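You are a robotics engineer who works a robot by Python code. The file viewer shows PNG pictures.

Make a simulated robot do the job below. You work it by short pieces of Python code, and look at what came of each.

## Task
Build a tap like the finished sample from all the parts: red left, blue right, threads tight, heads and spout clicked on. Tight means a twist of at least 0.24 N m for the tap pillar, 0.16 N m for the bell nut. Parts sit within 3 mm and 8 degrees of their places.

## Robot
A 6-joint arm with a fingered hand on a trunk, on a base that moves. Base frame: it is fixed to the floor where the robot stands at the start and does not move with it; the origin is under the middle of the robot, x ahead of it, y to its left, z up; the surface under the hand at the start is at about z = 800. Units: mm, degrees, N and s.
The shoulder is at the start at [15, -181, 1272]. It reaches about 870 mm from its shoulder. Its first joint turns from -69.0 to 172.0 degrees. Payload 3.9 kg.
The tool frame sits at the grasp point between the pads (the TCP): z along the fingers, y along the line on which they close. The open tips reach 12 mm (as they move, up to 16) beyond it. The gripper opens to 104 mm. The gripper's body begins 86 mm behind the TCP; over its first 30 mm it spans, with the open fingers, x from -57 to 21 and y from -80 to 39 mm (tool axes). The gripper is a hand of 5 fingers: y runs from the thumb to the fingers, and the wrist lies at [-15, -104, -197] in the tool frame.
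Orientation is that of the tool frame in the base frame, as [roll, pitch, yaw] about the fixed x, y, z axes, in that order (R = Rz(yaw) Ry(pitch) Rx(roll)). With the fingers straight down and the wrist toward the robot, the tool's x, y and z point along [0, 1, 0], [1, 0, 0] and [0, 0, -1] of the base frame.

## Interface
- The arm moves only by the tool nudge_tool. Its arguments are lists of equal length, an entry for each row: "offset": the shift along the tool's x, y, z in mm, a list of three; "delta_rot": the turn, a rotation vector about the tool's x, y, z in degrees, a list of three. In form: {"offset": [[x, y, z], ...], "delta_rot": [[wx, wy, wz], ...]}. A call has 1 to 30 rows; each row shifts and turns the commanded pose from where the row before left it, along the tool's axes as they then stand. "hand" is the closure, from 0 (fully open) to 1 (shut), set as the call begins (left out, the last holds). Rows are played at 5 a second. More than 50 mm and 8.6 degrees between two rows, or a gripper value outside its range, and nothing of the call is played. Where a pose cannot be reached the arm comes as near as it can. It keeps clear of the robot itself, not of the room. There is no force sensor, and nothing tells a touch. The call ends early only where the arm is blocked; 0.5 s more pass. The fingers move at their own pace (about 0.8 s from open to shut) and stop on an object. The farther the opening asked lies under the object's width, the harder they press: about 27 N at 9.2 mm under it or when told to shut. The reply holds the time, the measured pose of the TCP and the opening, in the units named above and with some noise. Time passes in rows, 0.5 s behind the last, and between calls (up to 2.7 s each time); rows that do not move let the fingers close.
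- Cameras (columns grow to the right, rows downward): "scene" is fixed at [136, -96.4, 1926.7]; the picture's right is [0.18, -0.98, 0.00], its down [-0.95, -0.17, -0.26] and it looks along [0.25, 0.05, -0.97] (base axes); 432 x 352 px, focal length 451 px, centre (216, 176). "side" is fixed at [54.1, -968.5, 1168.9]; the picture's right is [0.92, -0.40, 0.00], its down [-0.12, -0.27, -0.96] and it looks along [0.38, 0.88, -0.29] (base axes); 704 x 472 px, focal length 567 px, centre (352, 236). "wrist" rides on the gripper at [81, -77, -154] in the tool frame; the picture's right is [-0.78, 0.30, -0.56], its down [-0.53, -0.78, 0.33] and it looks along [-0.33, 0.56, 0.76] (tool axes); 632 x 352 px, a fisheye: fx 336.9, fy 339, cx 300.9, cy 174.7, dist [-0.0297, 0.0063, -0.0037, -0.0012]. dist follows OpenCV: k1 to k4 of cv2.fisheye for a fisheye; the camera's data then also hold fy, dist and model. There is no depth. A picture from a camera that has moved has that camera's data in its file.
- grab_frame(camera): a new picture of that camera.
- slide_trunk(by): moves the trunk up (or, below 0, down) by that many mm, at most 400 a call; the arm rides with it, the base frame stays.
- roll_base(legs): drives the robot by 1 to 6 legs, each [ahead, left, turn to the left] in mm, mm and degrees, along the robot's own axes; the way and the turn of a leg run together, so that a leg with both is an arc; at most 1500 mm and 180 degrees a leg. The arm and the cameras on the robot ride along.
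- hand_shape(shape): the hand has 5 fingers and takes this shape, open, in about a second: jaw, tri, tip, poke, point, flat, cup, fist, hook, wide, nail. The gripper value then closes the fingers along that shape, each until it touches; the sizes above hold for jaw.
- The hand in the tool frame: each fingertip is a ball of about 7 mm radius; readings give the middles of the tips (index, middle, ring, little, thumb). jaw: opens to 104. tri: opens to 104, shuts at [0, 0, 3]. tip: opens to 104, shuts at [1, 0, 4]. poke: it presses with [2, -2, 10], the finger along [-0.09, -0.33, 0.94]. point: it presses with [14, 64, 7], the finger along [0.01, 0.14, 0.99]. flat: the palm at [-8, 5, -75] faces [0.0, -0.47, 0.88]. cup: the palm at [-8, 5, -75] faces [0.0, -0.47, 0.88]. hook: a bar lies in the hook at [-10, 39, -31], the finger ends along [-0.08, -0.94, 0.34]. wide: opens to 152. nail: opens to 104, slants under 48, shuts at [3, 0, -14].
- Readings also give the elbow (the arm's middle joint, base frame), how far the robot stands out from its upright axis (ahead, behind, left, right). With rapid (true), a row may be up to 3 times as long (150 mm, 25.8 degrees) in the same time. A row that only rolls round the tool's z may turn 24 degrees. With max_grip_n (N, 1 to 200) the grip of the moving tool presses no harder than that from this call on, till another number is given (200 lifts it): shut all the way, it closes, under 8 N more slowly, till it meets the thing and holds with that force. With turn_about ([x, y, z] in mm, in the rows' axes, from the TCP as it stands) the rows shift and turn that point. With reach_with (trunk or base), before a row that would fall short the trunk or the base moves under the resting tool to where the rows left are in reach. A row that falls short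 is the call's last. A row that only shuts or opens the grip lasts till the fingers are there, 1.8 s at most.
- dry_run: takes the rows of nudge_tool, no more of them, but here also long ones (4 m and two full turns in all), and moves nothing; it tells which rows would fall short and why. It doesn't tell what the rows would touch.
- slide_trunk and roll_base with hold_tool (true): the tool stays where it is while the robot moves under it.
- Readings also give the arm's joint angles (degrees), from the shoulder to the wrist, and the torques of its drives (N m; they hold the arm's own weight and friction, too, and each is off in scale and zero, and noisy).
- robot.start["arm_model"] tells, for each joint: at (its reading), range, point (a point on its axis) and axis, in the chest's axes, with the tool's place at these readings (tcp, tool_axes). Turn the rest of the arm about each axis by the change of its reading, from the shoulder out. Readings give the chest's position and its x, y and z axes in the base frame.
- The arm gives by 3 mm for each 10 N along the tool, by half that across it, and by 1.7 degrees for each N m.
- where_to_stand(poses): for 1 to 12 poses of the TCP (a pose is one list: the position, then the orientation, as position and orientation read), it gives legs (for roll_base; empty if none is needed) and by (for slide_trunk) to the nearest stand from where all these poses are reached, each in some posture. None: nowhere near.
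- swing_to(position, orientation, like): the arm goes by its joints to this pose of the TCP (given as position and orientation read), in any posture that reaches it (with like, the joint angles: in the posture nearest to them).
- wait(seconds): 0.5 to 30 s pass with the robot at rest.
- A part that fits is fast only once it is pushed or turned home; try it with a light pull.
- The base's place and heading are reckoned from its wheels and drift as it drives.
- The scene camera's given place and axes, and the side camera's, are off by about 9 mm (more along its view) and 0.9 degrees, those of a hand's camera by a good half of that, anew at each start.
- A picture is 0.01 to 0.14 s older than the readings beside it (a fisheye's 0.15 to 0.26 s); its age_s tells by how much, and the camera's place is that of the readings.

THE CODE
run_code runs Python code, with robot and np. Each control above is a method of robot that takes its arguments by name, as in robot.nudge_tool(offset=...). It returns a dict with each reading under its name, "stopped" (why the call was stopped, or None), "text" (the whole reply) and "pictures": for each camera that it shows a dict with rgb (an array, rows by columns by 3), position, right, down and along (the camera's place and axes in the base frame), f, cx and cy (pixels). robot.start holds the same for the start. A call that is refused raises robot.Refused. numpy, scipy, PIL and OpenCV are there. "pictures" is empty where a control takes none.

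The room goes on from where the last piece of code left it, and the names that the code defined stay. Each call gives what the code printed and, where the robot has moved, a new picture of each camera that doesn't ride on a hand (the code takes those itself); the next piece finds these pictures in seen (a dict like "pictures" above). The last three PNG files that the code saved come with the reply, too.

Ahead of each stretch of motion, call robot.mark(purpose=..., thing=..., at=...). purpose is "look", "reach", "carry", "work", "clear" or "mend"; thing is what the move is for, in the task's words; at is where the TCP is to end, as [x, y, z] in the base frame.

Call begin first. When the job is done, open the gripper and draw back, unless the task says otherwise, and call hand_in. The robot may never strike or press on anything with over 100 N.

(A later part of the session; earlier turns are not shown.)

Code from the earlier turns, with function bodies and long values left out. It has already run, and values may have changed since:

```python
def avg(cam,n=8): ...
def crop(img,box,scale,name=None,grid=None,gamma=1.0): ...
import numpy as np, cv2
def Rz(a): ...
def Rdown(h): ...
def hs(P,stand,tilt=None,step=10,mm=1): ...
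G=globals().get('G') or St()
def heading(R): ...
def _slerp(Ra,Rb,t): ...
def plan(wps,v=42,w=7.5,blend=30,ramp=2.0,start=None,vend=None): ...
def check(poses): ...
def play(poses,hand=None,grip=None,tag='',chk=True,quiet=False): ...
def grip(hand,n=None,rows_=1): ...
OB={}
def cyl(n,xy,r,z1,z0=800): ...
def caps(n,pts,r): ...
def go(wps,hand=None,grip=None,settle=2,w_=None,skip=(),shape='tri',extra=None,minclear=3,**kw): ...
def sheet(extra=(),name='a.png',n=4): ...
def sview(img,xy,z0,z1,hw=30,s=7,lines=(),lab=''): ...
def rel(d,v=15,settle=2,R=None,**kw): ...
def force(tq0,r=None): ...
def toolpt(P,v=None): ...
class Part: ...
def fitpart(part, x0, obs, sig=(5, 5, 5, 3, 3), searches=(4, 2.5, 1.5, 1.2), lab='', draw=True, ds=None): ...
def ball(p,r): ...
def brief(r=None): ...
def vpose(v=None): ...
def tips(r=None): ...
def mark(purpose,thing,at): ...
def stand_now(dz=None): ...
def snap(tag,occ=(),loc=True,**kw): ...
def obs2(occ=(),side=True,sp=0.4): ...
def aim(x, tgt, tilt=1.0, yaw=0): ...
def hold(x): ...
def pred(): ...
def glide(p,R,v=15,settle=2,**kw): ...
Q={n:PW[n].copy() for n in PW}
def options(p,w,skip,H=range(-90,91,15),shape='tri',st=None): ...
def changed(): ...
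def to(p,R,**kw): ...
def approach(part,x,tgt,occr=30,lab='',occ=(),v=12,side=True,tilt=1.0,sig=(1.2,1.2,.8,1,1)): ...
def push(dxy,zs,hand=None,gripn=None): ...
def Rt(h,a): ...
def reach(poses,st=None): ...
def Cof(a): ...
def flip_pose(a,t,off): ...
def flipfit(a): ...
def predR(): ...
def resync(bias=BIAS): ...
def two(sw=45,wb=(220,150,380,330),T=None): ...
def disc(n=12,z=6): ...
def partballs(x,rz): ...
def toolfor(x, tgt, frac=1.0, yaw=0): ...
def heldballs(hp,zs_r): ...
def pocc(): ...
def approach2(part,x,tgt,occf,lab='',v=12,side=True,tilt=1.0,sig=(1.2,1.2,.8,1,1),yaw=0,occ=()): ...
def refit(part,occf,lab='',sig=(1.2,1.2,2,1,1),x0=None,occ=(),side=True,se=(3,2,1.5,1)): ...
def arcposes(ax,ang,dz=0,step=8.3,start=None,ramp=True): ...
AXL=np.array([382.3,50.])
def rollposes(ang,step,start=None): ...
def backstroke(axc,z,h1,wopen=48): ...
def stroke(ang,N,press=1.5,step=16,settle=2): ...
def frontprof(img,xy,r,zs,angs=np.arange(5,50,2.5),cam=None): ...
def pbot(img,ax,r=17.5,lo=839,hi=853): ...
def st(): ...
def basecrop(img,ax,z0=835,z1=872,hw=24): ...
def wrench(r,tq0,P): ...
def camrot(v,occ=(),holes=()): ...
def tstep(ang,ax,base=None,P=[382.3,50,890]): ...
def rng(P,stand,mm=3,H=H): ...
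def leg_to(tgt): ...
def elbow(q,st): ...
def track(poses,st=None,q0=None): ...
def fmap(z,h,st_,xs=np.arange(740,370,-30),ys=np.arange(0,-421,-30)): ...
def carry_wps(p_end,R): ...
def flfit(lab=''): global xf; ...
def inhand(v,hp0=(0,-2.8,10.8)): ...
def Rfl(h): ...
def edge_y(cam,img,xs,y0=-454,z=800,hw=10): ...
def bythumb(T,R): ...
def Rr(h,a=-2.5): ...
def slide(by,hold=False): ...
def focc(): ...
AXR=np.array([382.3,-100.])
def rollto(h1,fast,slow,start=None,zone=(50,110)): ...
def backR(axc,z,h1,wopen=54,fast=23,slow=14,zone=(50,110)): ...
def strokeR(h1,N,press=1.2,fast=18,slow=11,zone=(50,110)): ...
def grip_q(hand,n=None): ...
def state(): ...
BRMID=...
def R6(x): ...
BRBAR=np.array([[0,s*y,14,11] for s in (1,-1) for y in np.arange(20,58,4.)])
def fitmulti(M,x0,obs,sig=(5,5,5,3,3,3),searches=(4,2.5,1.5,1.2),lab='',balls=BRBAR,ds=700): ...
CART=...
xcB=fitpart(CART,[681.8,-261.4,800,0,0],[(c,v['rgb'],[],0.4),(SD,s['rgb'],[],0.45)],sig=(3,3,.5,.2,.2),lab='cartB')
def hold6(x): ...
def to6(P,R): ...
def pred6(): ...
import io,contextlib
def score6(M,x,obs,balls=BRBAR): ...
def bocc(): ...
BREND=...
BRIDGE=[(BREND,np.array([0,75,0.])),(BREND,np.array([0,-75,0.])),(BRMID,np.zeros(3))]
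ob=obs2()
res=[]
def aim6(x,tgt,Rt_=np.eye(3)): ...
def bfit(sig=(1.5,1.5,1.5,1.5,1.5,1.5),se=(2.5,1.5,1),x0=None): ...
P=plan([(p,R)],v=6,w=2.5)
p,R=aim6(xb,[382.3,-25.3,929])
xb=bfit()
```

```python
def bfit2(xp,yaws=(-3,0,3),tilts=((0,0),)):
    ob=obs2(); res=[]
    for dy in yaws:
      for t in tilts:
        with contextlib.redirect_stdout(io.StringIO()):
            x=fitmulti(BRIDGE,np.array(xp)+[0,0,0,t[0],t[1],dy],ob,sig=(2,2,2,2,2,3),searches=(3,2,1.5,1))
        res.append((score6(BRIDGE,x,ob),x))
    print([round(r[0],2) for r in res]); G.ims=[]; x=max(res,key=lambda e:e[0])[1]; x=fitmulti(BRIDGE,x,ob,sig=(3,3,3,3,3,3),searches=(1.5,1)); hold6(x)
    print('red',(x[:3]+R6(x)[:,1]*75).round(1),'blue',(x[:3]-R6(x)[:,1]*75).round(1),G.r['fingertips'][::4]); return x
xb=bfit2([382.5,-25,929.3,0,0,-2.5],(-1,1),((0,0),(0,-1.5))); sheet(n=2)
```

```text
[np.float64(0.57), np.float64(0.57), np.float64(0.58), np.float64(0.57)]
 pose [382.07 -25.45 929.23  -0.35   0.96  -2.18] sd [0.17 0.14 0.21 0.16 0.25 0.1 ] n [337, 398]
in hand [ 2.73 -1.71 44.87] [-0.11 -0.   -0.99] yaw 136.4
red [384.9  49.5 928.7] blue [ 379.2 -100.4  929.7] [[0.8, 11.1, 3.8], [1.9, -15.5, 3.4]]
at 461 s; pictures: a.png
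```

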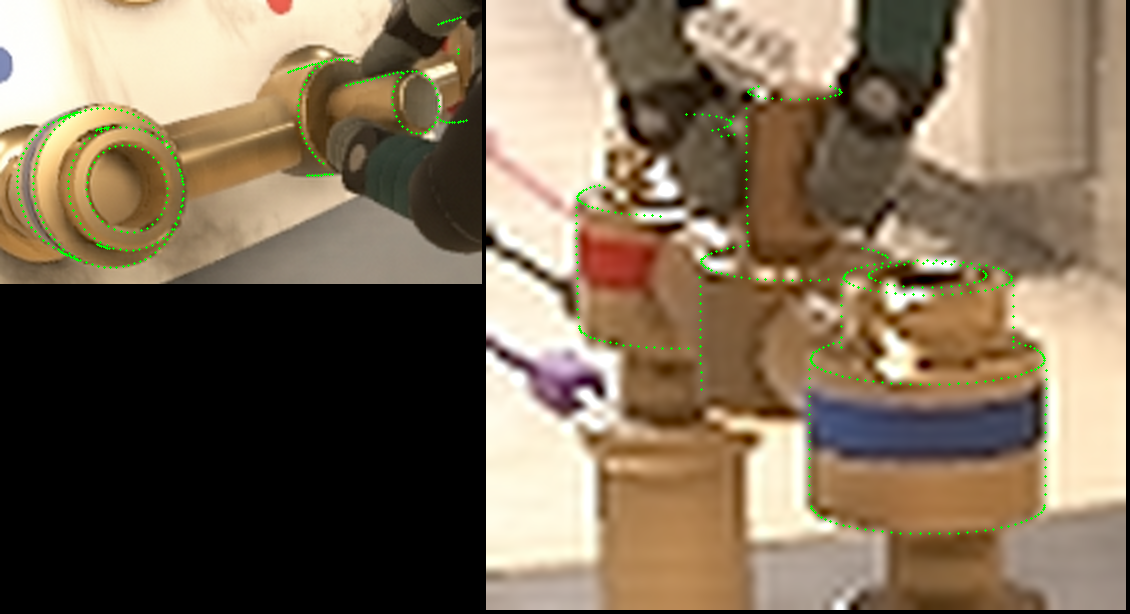

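```python
p,R=aim6(xb,[382.3,-25,929],Rz(0.3)); tq=np.array(G.r['joint torques'])
play([(p,R),(p-[0,0,1.5],R),(p-[0,0,4],R),(p-[0,0,7],R),(p-[0,0,7],R),(p-[0,0,7],R)],chk=False); print(force(tq).round(1))
snap('br',bocc()); xp=pred6(); print(xp.round(2)); xb=bfit2([382.3,-25,xp[2]+1,0,0,0],(-2,0,2)); sheet([sview(G.sd['rgb'],(382.3,-25),890,1000,70,5)],n=2)
```

```text
t 462.4 p [379.6 -23.7 967.8] h 136.9 z-ax [0.079, 0.077, -0.994] w 12.6 | p-cmd [0.9 1.2 4.6] rot [-0.01  0.13 -0.03] | 
[0.6 0.3 0.8]
locate d [-0.7  -0.17 -0.76  0.04  0.06  0.03] n 177 e 0.20 sd [0.47 0.41 0.35]
tool W [378.35 -24.28 967.7 ] -cmd [-0.4  0.7  4.5]
[381.35 -24.   922.82  -0.2   -0.06   0.31]
[np.float64(0.56), np.float64(0.57), np.float64(0.44)]
 pose [382.62 -24.33 923.24  -1.01  -1.2   -0.01] sd [0.17 0.15 0.21 0.16 0.26 0.1 ] n [331, 412]
in hand [ 2.06 -2.86 44.53] [-0.11  0.02 -0.99] yaw 136.67
red [382.7  50.7 921.9] blue [382.6 -99.3 924.6] [[0.8, 11.1, 3.8], [1.5, -14.7, 2.9]]
at 462 s; pictures: scene, side, a.png
```

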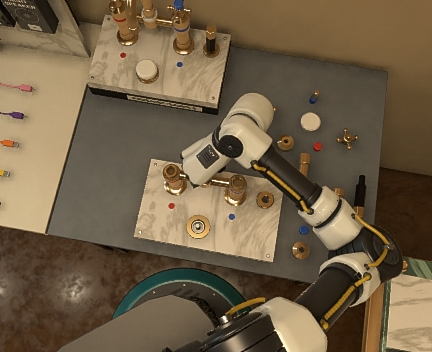

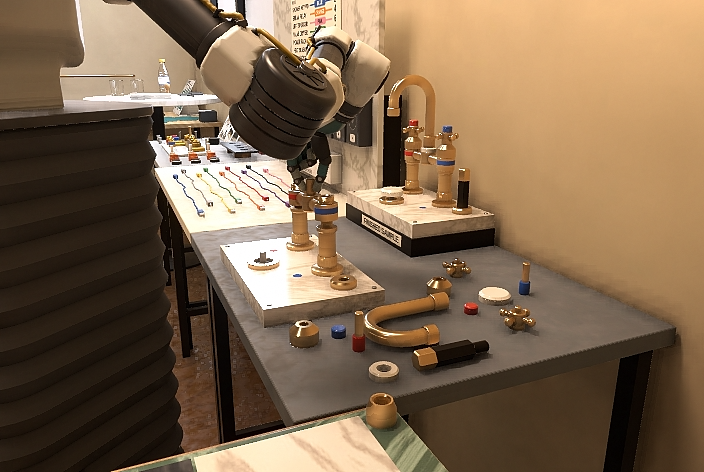

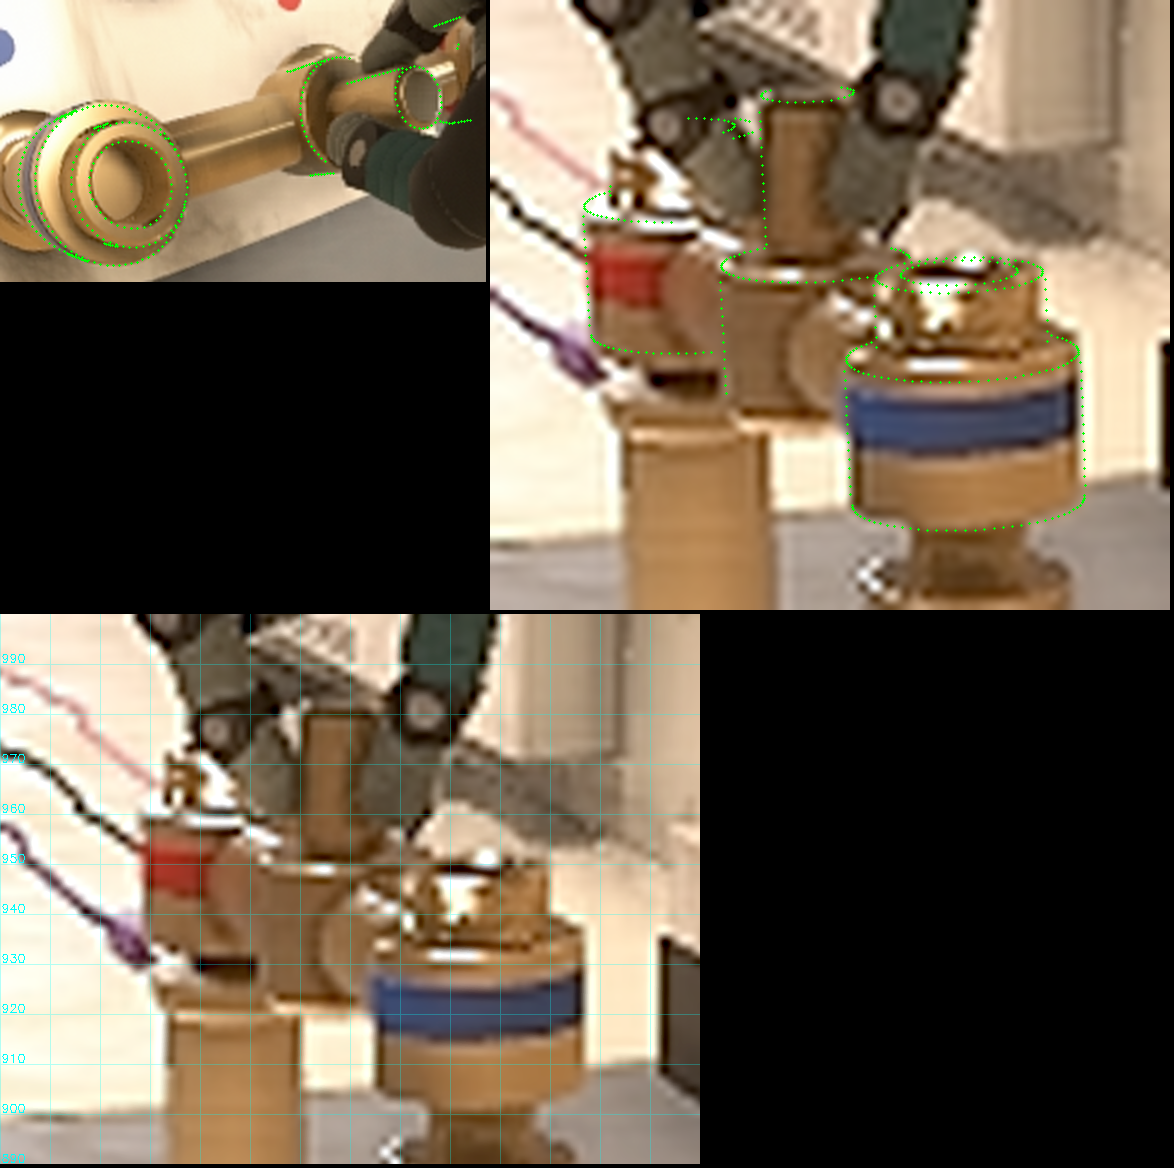

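```python
p,R=aim6(xb,[382.3,-24.8,923.2]); R=_slerp(G.Rc,R,0.8); p=G.pc+(p-G.pc)*0.8; tq=np.array(G.r['joint torques'])
play([(p-[0,0,z],R) for z in (2,5,8,11,14,14,14)],chk=False); print(force(tq).round(1))
snap('br',bocc()); xp=pred6(); print(xp.round(2)); xb=bfit2([382.3,-25,max(912,xp[2]),0,0,0],(0,),((0,0),(-1.5,0),(1.5,0))); sheet([sview(G.sd['rgb'],(382.3,-25),880,990,70,5)],n=2)
```

```text
t 463.9 p [378.6 -26.  956.7] h 137.0 z-ax [0.065, 0.09, -0.994] w 13.4 | p-cmd [-0.7  0.   7.5] rot [-0.07 -0.04  0.08] | 
[ 1.1 -3.4  8.5]
locate d [ 0.17 -0.15 -0.91 -0.01  0.02 -0.04] n 164 e 0.20 sd [0.45 0.39 0.39]
tool W [378.73 -25.79 956.77] -cmd [-0.5  0.2  7.6]
[382.34 -25.26 912.25  -0.29  -0.34   0.07]
[np.float64(0.55), np.float64(0.55), np.float64(0.55)]
 pose [382.41 -25.74 912.21  -1.36   0.73  -0.41] sd [0.16 0.16 0.21 0.17 0.25 0.1 ] n [332, 392]
in hand [ 2.36 -3.23 44.53] [-0.14  0.02 -0.99] yaw 137.07
red [382.9  49.2 910.4] blue [ 381.9 -100.7  914. ] [[0.1, 10.0, 2.1], [2.7, -15.1, 2.6]]
at 464 s; pictures: scene, side, a.png
```

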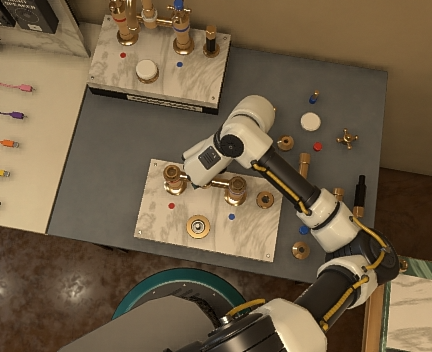

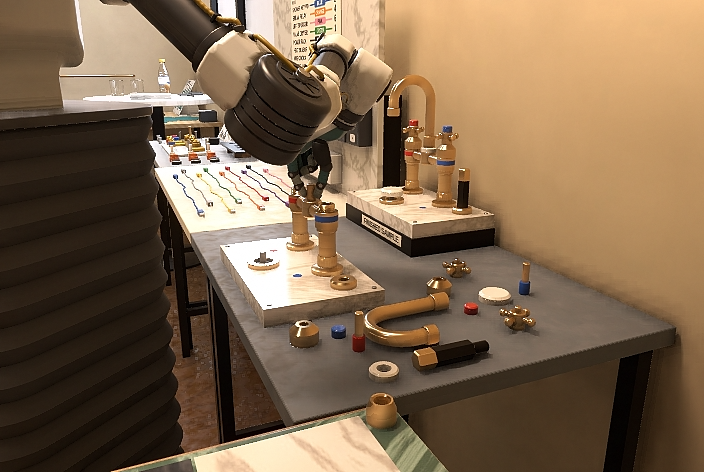

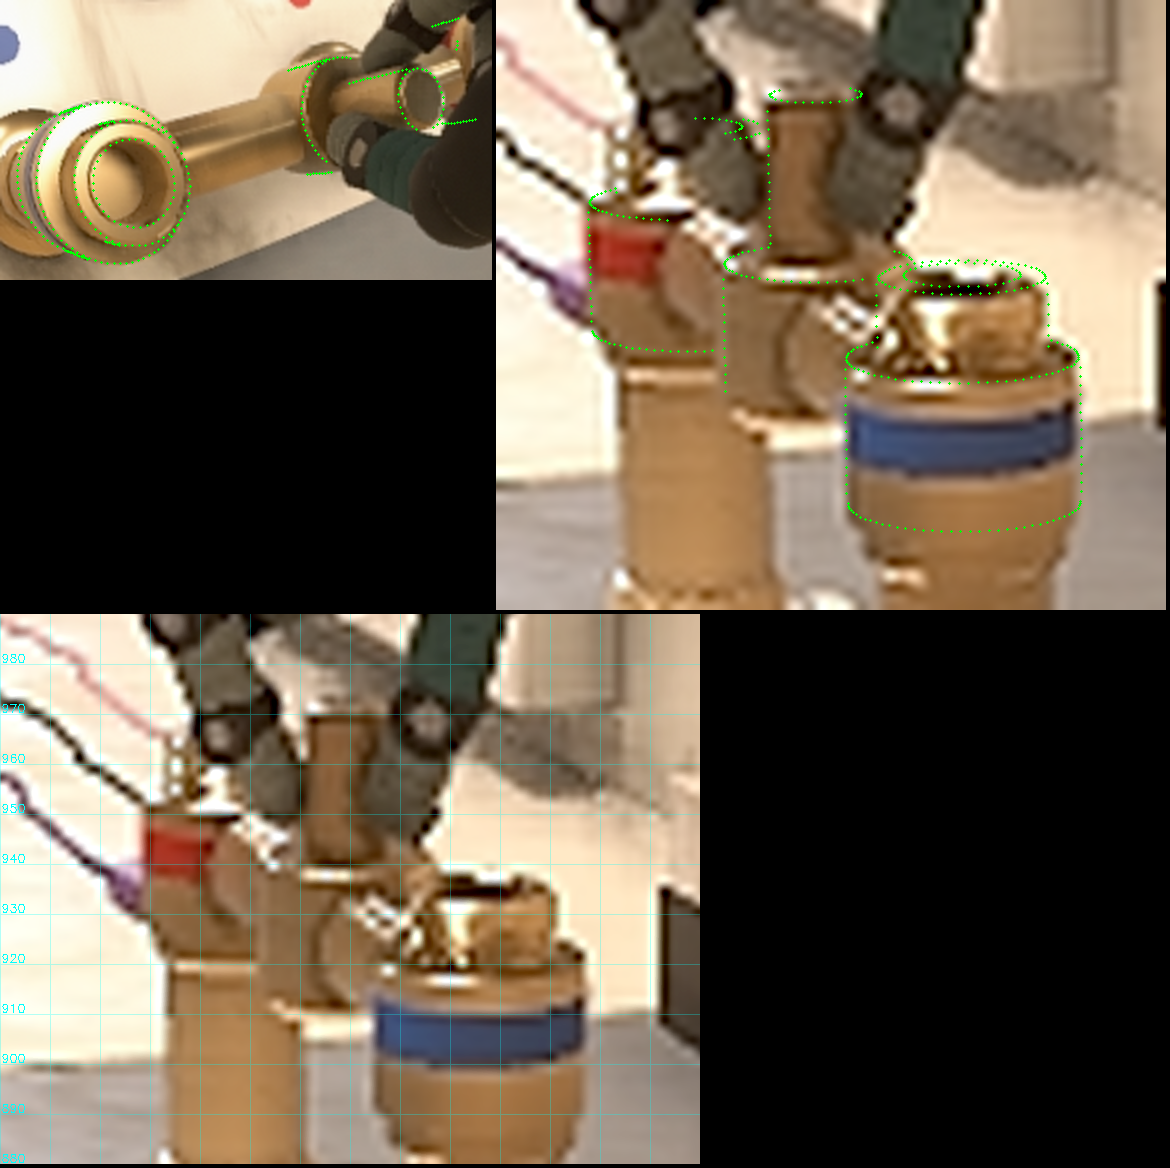

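```python
mark('clear','bridge',G.pc+[0,0,40]); grip_q(1-36/104); brief()
s=avg('side',6)
cyl('brC',(382.3,-25),17.5,940,912); cyl('brC.p',(382.3,-25),8.7,971,940)
for n,ax in (('brR',AXL),('brB',AXR)): cyl(n,ax,20,938,912); cyl(n+'.n',ax,14.5,952,938)
caps('bridge.bar',np.array([382.3,-25,912])+BRBAR[:,:3],11)
G.fixed+=[np.c_[np.array([[382.3,y,928] for y in np.arange(-100,51,15.)]),np.full(11,25)],ball([382.3,-25,958],14)]
for n,P in (('cartB',(682,-261,842)),('neckR',(382.3,-100,978)),('neckR hi',(382.3,-100,1005)),('plug',(617.5,-261.7,811)),('waste',(287.3,-24.8,865)),('bell1',(545.7,-204.3,813))):
    print(n,[hs(P,stand_now(dz)) for dz in (73,30,-10)])
sheet([sview(s['rgb'],AXL,895,965,30,7),sview(s['rgb'],AXR,895,965,30,7),sview(s['rgb'],(742.3,100),935,1005,30,7),sview(s['rgb'],(742.3,250),935,1005,30,7)],n=4)
```

```text
t 465.4 p [379.1 -24.5 953.7] h 136.9 z-ax [0.064, 0.088, -0.994] w 37.5 | p-cmd [-0.2  1.5  4.5] rot [-0.14  0.03 -0.02] | 
cartB [[(-50, 30)], [(-70, 40)], [(-80, 50)]]
neckR [[(-50, 10), (140, 160)], [(-30, -20), (150, 160)], [(160, 160)]]
neckR hi [[(-40, -10), (150, 160)], [(160, 160)], [(160, 160)]]
plug [[(-80, 50)], [(-90, 70)], [(-110, 80)]]
waste [[(50, 150)], [(50, 150)], [(90, 150)]]
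bell1 [[(-120, 110)], [(-140, 130)], [(-90, 30), (70, 140)]]
at 465 s; pictures: scene, side, a.png
```

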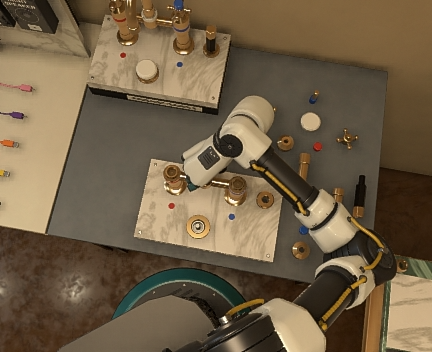

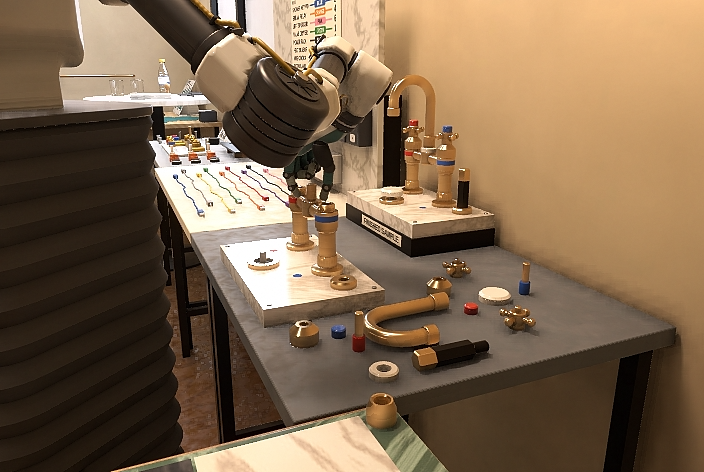

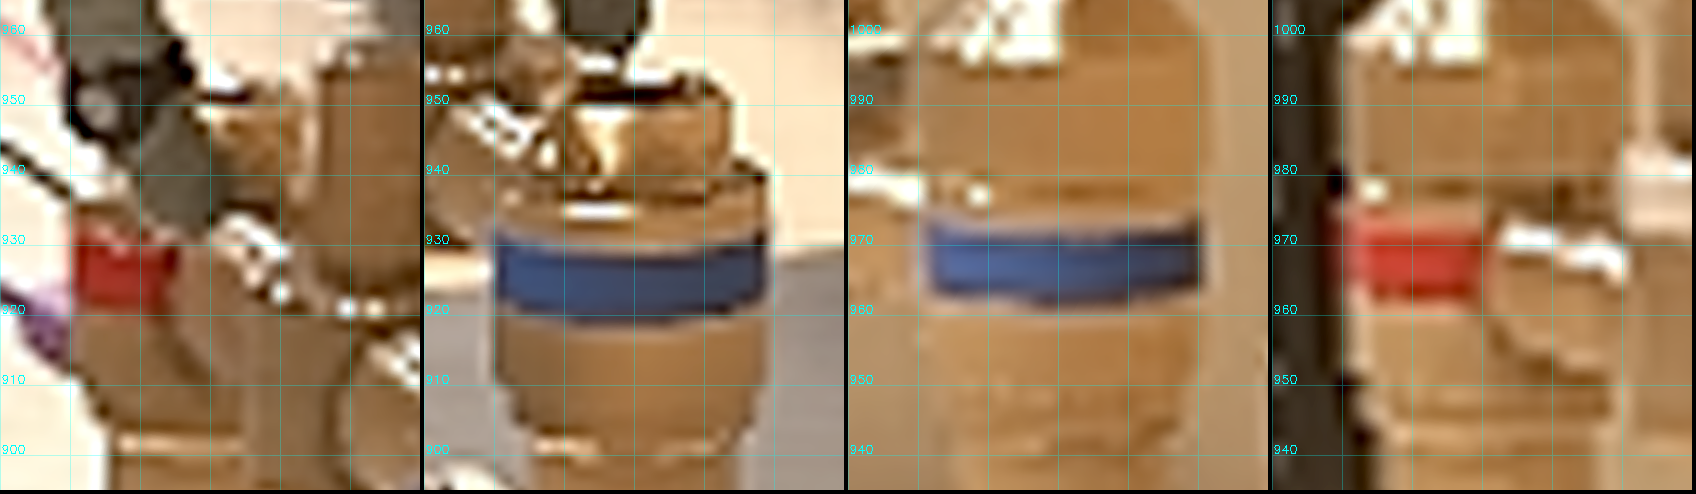

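```python
Rg=Rdown(-25); pg=np.r_[xcB[:2],843.5]; bias=np.array([0.5,2,3.5])
wps=[(G.pc+[0,0,42],G.Rc),(np.array([480,-15,985.]),Rdown(95)),(np.array([580,-80,950.]),Rdown(35)),(np.array([665,-210,900.]),Rdown(-20)),(pg+[0,0,36]-bias,Rg)]
P=plan(wps,w=8.2,blend=35); t=track(P); print(t[:,-1].round(0),t[:,1].max())
mark('reach','blue cartridge',pg)
go(wps,w=8.2,blend=35,minclear=1,shape='tip',hand=1-30/104,w_=36,skip=('brC',))
snap('cartB',loc=False); G.ims=[]
xcB=fitpart(CART,xcB,obs2(side=False),sig=(4,4,.5,.2,.2),searches=(5,4,3,2,1.5,1),lab='cartB'); print(toolpt(xcB[:3]+[0,0,40]).round(1))
sheet([crop(G.v['rgb'],(150,130,400,350),2)],n=2)
```

```text
[24. 22. 21. 22. 23. 25. 26. 26. 24. 24. 24. 25. 26. 28. 30. 30. 31. 32. 33. 34. 35. 35. 33. 31.] 53.55187724682498
clear [(8.1, 'bridge.bar'), (15.9, 'cartB'), (31.4, 'sampletap')] 24
t 470.7 p [ 683.1 -258.3  880.5] h -24.8 z-ax [-0.002, 0.001, -1.0] w 30.4 | p-cmd [0.4 4.  4.5] rot [0.04 0.09 0.22] | 
tool W [ 683.12 -258.82  879.85] -cmd [0.5 3.5 3.8]
cartB pose [ 680.65 -260.45  799.78    0.02    0.  ] sd [0.17 0.33 0.49 0.19 0.18] n [113]
[-2.5 -1.5 40.1]
at 471 s; pictures: scene, side, a.png
```

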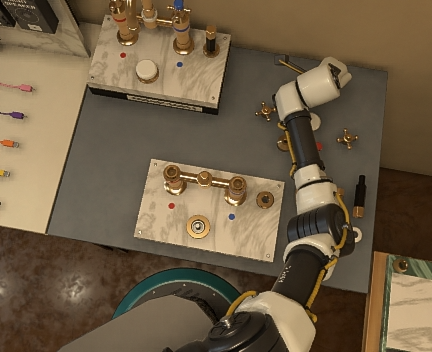

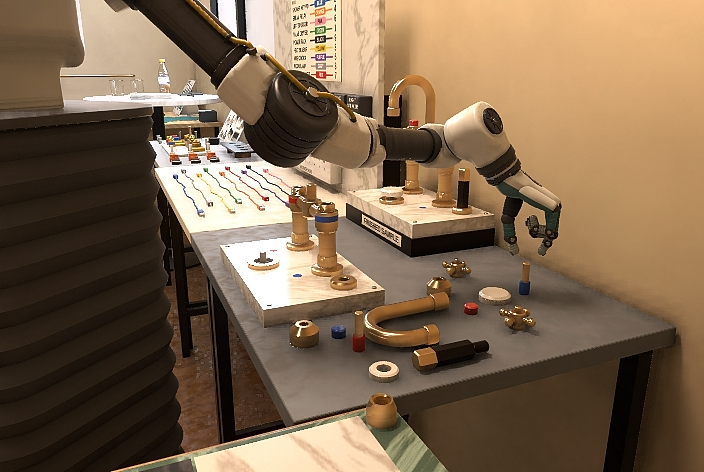

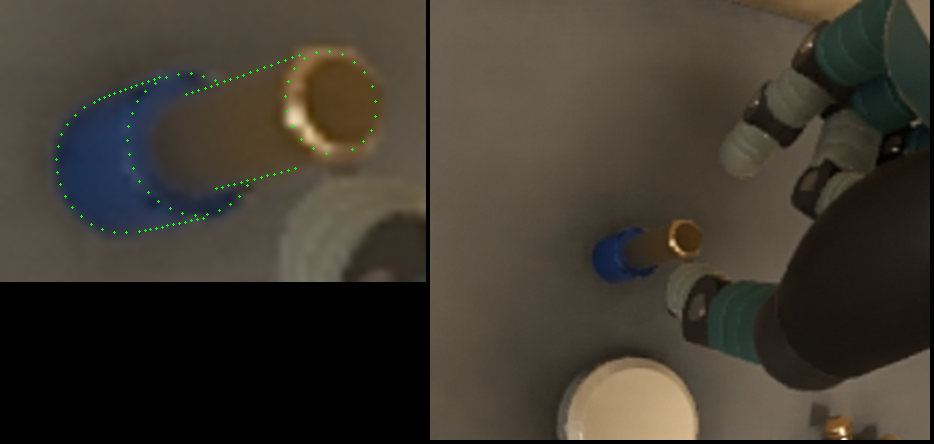

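```python
CART=Part([(0,0),(8.3,0),(9,.7),(9,21.3),(8.3,22),(6,22),(6,53.7),(5.2,54.5),(0,54.5)],circ=[(8.8,.3),(8.7,21.7),(5.8,54)],sil=[((9,1),(9,21)),((6,23),(6,53))])
def pick(part,x,zg,N,off=(0.4,-0.6),hand=None,tol=0.9,occ=(),skip=(),v=18,lab='',side=False,pre=True):
    tgt=np.r_[off,3.5]
    if pre:
        d=toolpt(x[:3]+[0,0,zg])-tgt; w=G.Rc@d
        go([(G.pc+w*[1,1,0.35],G.Rc),(G.pc+w,G.Rc)],hand=hand,skip=skip,v=v,blend=8,settle=2,shape=G.shape,minclear=0)
    for k in range(2):
        snap(lab,loc=False); x=fitpart(part,x,obs2(occ,side),sig=(3,3,.6,.2,.2),searches=(3,2,1.5,1),lab=lab,draw=k==0); d=toolpt(x[:3]+[0,0,zg])-tgt; print('off',d.round(1))
        if abs(d[0])<tol and abs(d[1])<2*tol: break
        rel(G.Rc@(d*[.85,.85,0]),settle=2)
    grip(1.0,N); print(G.r['fingertips'][::4])
    snap(lab,loc=False); x=fitpart(part,x,obs2(occ,side),sig=(2,2,.8,2,2),searches=(3,2,1.5,1),lab=lab); hold(x); return x
G.ims=[]; xcB=pick(CART,xcB,40,7,skip=('cartB',),lab='cartB')
sheet([crop(G.v['rgb'],(200,150,400,340),2)],n=3)
```

```text
clear [(21.0, 'plug'), (27.9, 'table'), (72.7, 'wall')] 5
t 472.9 p [ 681.1 -260.   844.8] h -24.6 z-ax [-0.0, 0.0, -1.0] w 30.4 | p-cmd [0.5 4.6 5.3] rot [0.   0.   0.42] | 
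tool W [ 680.17 -260.5   844.94] -cmd [-0.4  4.1  5.5]
cartB pose [ 678.8  -261.06  799.88    0.06   -0.05] sd [0.19 0.38 0.56 0.19 0.17] n [106]
off [-1.5 -0.4  1.6]
t 473.6 p [ 680.5 -263.   845. ] h -24.6 z-ax [-0.002, 0.001, -1.0] w 30.4 | p-cmd [0.8 2.5 5.5] rot [0.04 0.09 0.42] | 
tool W [ 681.79 -262.68  844.13] -cmd [2.  2.9 4.7]
cartB pose [ 681.31 -261.01  799.83    0.06   -0.08] sd [0.19 0.37 0.55 0.19 0.18] n [112]
off [ 0.9 -0.5  0.8]
t 474.3 p [ 680.5 -263.1  844.9] h -24.6 z-ax [-0.002, 0.001, -1.0] w 30.4 | p-cmd [0.9 1.6 5.4] rot [0.04 0.09 0.42] | 
t 475.9 p [ 680.6 -262.9  844.8] h -24.6 z-ax [-0.002, 0.001, -1.0] w 8.9 | p-cmd [1.  1.8 5.3] rot [0.04 0.09 0.42] | 
[[0.6, 10.9, 4.3], [-0.3, -11.9, 3.2]]
tool W [ 681.93 -262.52  843.94] -cmd [2.3 2.2 4.5]
cartB pose [ 681.32 -260.26  799.82    0.15    0.67] sd [0.26 0.45 0.75 0.56 0.4 ] n [91]
in hand [ 1.76 -1.43 44.12] [ 0.    0.01 -1.  ]
at 476 s; pictures: scene, side, a.png
```

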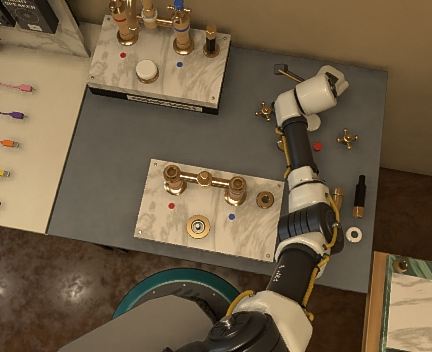

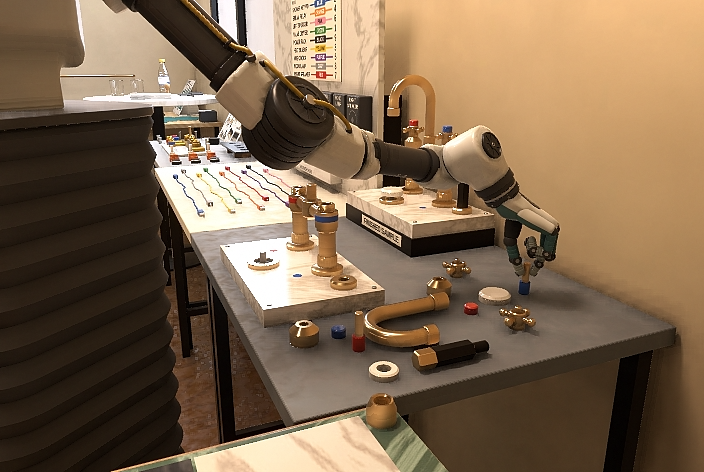

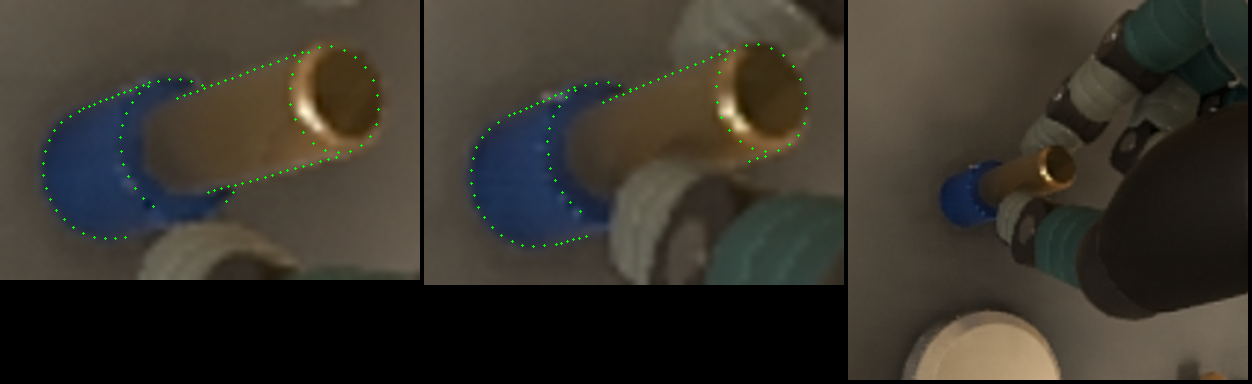

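```python
import inspect
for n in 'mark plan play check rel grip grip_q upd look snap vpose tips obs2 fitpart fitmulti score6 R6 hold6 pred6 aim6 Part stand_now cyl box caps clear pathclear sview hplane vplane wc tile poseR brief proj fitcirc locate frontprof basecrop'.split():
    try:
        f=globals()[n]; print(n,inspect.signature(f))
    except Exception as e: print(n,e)
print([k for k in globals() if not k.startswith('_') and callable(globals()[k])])
print({k:np.round(v,1).tolist() for k,v in Q.items()})
print(vars(CART).keys()); print({k:(v if np.size(v)<40 else np.shape(v)) for k,v in vars(CART).items()})
print(OB['cartB'],OB['brB.n'],OB['spout'])
print(G.p,G.pc,heading(G.Rc),G.hp,G.ha,xcB)
```

```text
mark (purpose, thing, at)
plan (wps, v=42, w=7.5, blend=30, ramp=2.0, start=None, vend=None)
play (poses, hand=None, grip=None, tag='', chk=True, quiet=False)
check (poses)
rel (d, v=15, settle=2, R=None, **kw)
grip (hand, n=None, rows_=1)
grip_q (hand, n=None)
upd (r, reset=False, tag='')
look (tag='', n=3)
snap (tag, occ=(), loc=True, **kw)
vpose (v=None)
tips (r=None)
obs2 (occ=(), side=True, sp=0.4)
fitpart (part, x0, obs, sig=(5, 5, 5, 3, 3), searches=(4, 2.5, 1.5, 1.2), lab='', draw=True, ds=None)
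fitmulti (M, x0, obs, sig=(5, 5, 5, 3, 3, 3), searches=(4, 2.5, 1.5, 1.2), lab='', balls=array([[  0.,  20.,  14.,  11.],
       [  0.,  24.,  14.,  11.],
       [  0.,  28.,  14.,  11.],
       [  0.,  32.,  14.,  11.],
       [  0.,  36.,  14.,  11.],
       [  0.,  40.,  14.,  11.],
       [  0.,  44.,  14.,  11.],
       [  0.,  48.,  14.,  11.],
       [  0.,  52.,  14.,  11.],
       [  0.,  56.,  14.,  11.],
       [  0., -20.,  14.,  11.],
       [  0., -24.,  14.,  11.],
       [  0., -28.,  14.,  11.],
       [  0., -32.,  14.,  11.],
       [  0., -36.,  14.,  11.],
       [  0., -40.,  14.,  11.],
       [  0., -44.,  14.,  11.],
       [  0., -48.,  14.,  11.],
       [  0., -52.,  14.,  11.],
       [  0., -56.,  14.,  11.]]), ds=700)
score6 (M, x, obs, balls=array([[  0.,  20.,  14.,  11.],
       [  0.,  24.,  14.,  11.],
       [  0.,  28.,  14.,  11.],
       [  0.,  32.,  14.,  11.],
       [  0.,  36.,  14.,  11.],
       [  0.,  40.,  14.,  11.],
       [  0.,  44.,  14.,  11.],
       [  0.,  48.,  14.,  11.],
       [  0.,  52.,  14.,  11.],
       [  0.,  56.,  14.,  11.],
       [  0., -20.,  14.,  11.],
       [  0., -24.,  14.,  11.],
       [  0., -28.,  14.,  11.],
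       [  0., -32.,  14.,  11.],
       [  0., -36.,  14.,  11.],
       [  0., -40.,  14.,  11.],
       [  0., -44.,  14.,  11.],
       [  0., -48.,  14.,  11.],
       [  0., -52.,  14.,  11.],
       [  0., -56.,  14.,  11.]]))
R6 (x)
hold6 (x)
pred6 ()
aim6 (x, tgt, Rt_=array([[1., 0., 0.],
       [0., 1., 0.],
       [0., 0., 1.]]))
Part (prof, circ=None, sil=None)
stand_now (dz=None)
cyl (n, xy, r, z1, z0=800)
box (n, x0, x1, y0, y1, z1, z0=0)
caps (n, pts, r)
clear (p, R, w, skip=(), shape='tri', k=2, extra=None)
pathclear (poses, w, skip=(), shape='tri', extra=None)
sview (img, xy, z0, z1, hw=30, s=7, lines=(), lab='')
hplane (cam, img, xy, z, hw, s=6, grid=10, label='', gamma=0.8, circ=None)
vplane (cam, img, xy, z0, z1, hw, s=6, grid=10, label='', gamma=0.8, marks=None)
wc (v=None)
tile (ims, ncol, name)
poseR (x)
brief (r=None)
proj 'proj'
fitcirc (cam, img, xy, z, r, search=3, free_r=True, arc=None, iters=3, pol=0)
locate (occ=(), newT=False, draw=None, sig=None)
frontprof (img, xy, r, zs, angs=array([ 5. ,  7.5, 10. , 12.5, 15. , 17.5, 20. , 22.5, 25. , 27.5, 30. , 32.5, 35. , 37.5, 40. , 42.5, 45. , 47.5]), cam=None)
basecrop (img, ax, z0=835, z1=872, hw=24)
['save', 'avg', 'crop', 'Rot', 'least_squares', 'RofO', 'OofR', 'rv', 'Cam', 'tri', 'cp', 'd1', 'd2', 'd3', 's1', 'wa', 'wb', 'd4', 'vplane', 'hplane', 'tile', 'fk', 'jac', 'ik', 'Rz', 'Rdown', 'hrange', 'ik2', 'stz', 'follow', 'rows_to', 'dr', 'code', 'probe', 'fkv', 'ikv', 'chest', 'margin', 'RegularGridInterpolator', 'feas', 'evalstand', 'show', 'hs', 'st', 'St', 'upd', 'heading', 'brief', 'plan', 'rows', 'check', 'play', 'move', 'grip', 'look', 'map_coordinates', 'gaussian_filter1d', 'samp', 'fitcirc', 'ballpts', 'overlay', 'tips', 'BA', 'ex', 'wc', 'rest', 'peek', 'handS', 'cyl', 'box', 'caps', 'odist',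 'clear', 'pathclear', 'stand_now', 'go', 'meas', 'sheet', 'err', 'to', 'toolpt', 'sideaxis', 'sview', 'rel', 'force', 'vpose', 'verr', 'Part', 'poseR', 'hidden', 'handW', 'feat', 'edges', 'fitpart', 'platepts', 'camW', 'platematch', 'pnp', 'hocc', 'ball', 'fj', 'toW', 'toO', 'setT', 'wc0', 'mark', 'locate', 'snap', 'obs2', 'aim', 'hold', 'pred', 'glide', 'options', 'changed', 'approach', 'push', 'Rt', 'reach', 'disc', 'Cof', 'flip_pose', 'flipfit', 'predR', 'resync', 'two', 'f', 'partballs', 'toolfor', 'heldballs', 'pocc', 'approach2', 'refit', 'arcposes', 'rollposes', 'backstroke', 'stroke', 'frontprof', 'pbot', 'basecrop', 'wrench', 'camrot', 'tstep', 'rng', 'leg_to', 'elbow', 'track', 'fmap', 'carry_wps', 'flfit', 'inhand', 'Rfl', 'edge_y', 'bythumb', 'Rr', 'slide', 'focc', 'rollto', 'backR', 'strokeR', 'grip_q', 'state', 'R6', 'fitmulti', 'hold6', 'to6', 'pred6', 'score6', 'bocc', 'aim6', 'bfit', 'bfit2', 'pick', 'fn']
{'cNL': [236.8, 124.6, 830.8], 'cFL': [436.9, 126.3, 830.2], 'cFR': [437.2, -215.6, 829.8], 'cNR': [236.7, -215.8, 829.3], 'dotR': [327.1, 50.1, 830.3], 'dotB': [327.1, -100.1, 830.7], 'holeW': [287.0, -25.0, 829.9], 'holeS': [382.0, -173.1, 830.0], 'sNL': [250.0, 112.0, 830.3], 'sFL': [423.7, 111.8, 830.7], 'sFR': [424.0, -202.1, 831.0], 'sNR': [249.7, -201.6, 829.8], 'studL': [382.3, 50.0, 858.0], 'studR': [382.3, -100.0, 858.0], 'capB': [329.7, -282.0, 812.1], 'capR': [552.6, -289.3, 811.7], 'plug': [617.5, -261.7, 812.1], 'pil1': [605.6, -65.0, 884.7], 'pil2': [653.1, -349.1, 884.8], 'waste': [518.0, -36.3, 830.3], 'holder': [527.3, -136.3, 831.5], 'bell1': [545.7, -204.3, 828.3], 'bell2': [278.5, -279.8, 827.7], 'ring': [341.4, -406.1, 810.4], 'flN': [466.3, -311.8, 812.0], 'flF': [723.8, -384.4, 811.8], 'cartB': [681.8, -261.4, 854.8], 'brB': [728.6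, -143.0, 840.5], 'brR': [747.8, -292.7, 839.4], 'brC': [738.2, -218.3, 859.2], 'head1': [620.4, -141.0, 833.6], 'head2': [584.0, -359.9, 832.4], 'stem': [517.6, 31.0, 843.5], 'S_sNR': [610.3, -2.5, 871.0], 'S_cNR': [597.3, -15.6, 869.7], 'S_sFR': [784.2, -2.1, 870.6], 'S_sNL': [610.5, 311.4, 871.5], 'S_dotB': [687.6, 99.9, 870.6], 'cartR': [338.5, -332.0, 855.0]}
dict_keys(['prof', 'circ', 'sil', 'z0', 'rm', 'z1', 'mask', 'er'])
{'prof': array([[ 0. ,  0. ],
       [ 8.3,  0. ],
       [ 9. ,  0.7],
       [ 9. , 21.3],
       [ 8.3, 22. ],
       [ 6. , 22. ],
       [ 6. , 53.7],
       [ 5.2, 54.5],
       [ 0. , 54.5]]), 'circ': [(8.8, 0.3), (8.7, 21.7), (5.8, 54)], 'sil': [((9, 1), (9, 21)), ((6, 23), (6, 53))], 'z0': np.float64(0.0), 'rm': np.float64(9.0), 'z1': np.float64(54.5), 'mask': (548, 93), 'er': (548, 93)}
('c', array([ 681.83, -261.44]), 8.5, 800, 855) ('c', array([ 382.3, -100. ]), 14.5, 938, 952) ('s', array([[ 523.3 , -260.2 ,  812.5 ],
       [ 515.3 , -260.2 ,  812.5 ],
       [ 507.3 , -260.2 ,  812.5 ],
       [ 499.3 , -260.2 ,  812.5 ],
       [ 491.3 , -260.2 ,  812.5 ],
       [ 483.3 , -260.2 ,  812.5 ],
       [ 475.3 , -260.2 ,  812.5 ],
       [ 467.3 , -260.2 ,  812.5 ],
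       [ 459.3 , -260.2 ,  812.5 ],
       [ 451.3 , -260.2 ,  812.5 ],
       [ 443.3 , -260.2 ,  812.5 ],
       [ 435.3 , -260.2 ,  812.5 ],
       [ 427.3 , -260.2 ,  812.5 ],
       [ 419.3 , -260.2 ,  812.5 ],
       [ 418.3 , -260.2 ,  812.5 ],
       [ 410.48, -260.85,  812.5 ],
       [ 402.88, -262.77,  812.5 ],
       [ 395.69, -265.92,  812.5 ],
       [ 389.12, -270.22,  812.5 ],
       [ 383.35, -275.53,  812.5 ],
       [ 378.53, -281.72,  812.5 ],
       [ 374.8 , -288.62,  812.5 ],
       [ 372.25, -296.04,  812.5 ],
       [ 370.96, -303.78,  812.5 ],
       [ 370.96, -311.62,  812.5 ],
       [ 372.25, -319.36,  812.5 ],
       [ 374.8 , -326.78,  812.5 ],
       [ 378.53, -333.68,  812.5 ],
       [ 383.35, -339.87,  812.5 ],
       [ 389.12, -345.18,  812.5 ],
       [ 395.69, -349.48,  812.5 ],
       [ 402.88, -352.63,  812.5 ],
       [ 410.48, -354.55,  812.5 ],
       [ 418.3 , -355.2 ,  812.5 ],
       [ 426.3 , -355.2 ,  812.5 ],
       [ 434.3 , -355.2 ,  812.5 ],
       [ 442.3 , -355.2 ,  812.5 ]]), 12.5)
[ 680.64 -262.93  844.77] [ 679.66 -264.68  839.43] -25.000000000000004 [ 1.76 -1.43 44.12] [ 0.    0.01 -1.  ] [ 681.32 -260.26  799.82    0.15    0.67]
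at 476 s; pictures: none, as the robot has not moved
```

```python
s=avg('scene',4); sd=avg('side',4); w=robot.grab_frame(camera='wrist')['pictures']['wrist']
crop(s['rgb'],(0,0,432,352),3,'a.png'); crop(sd['rgb'],(100,0,704,472),2,'b.png'); crop(w['rgb'],(0,0,632,352),2,'c.png')
print(stand_now(),G.r['joint angles'])
```

```text
(np.float64(-60.32782602106568), np.float64(-10.121500461273236), np.float64(38.22215060726791), 71.34020618556706) [17.1, 38.7, 0.0, 53.1, 7.8, -51.7, 53.7]
at 476 s; pictures: a.png, b.png, c.png
```

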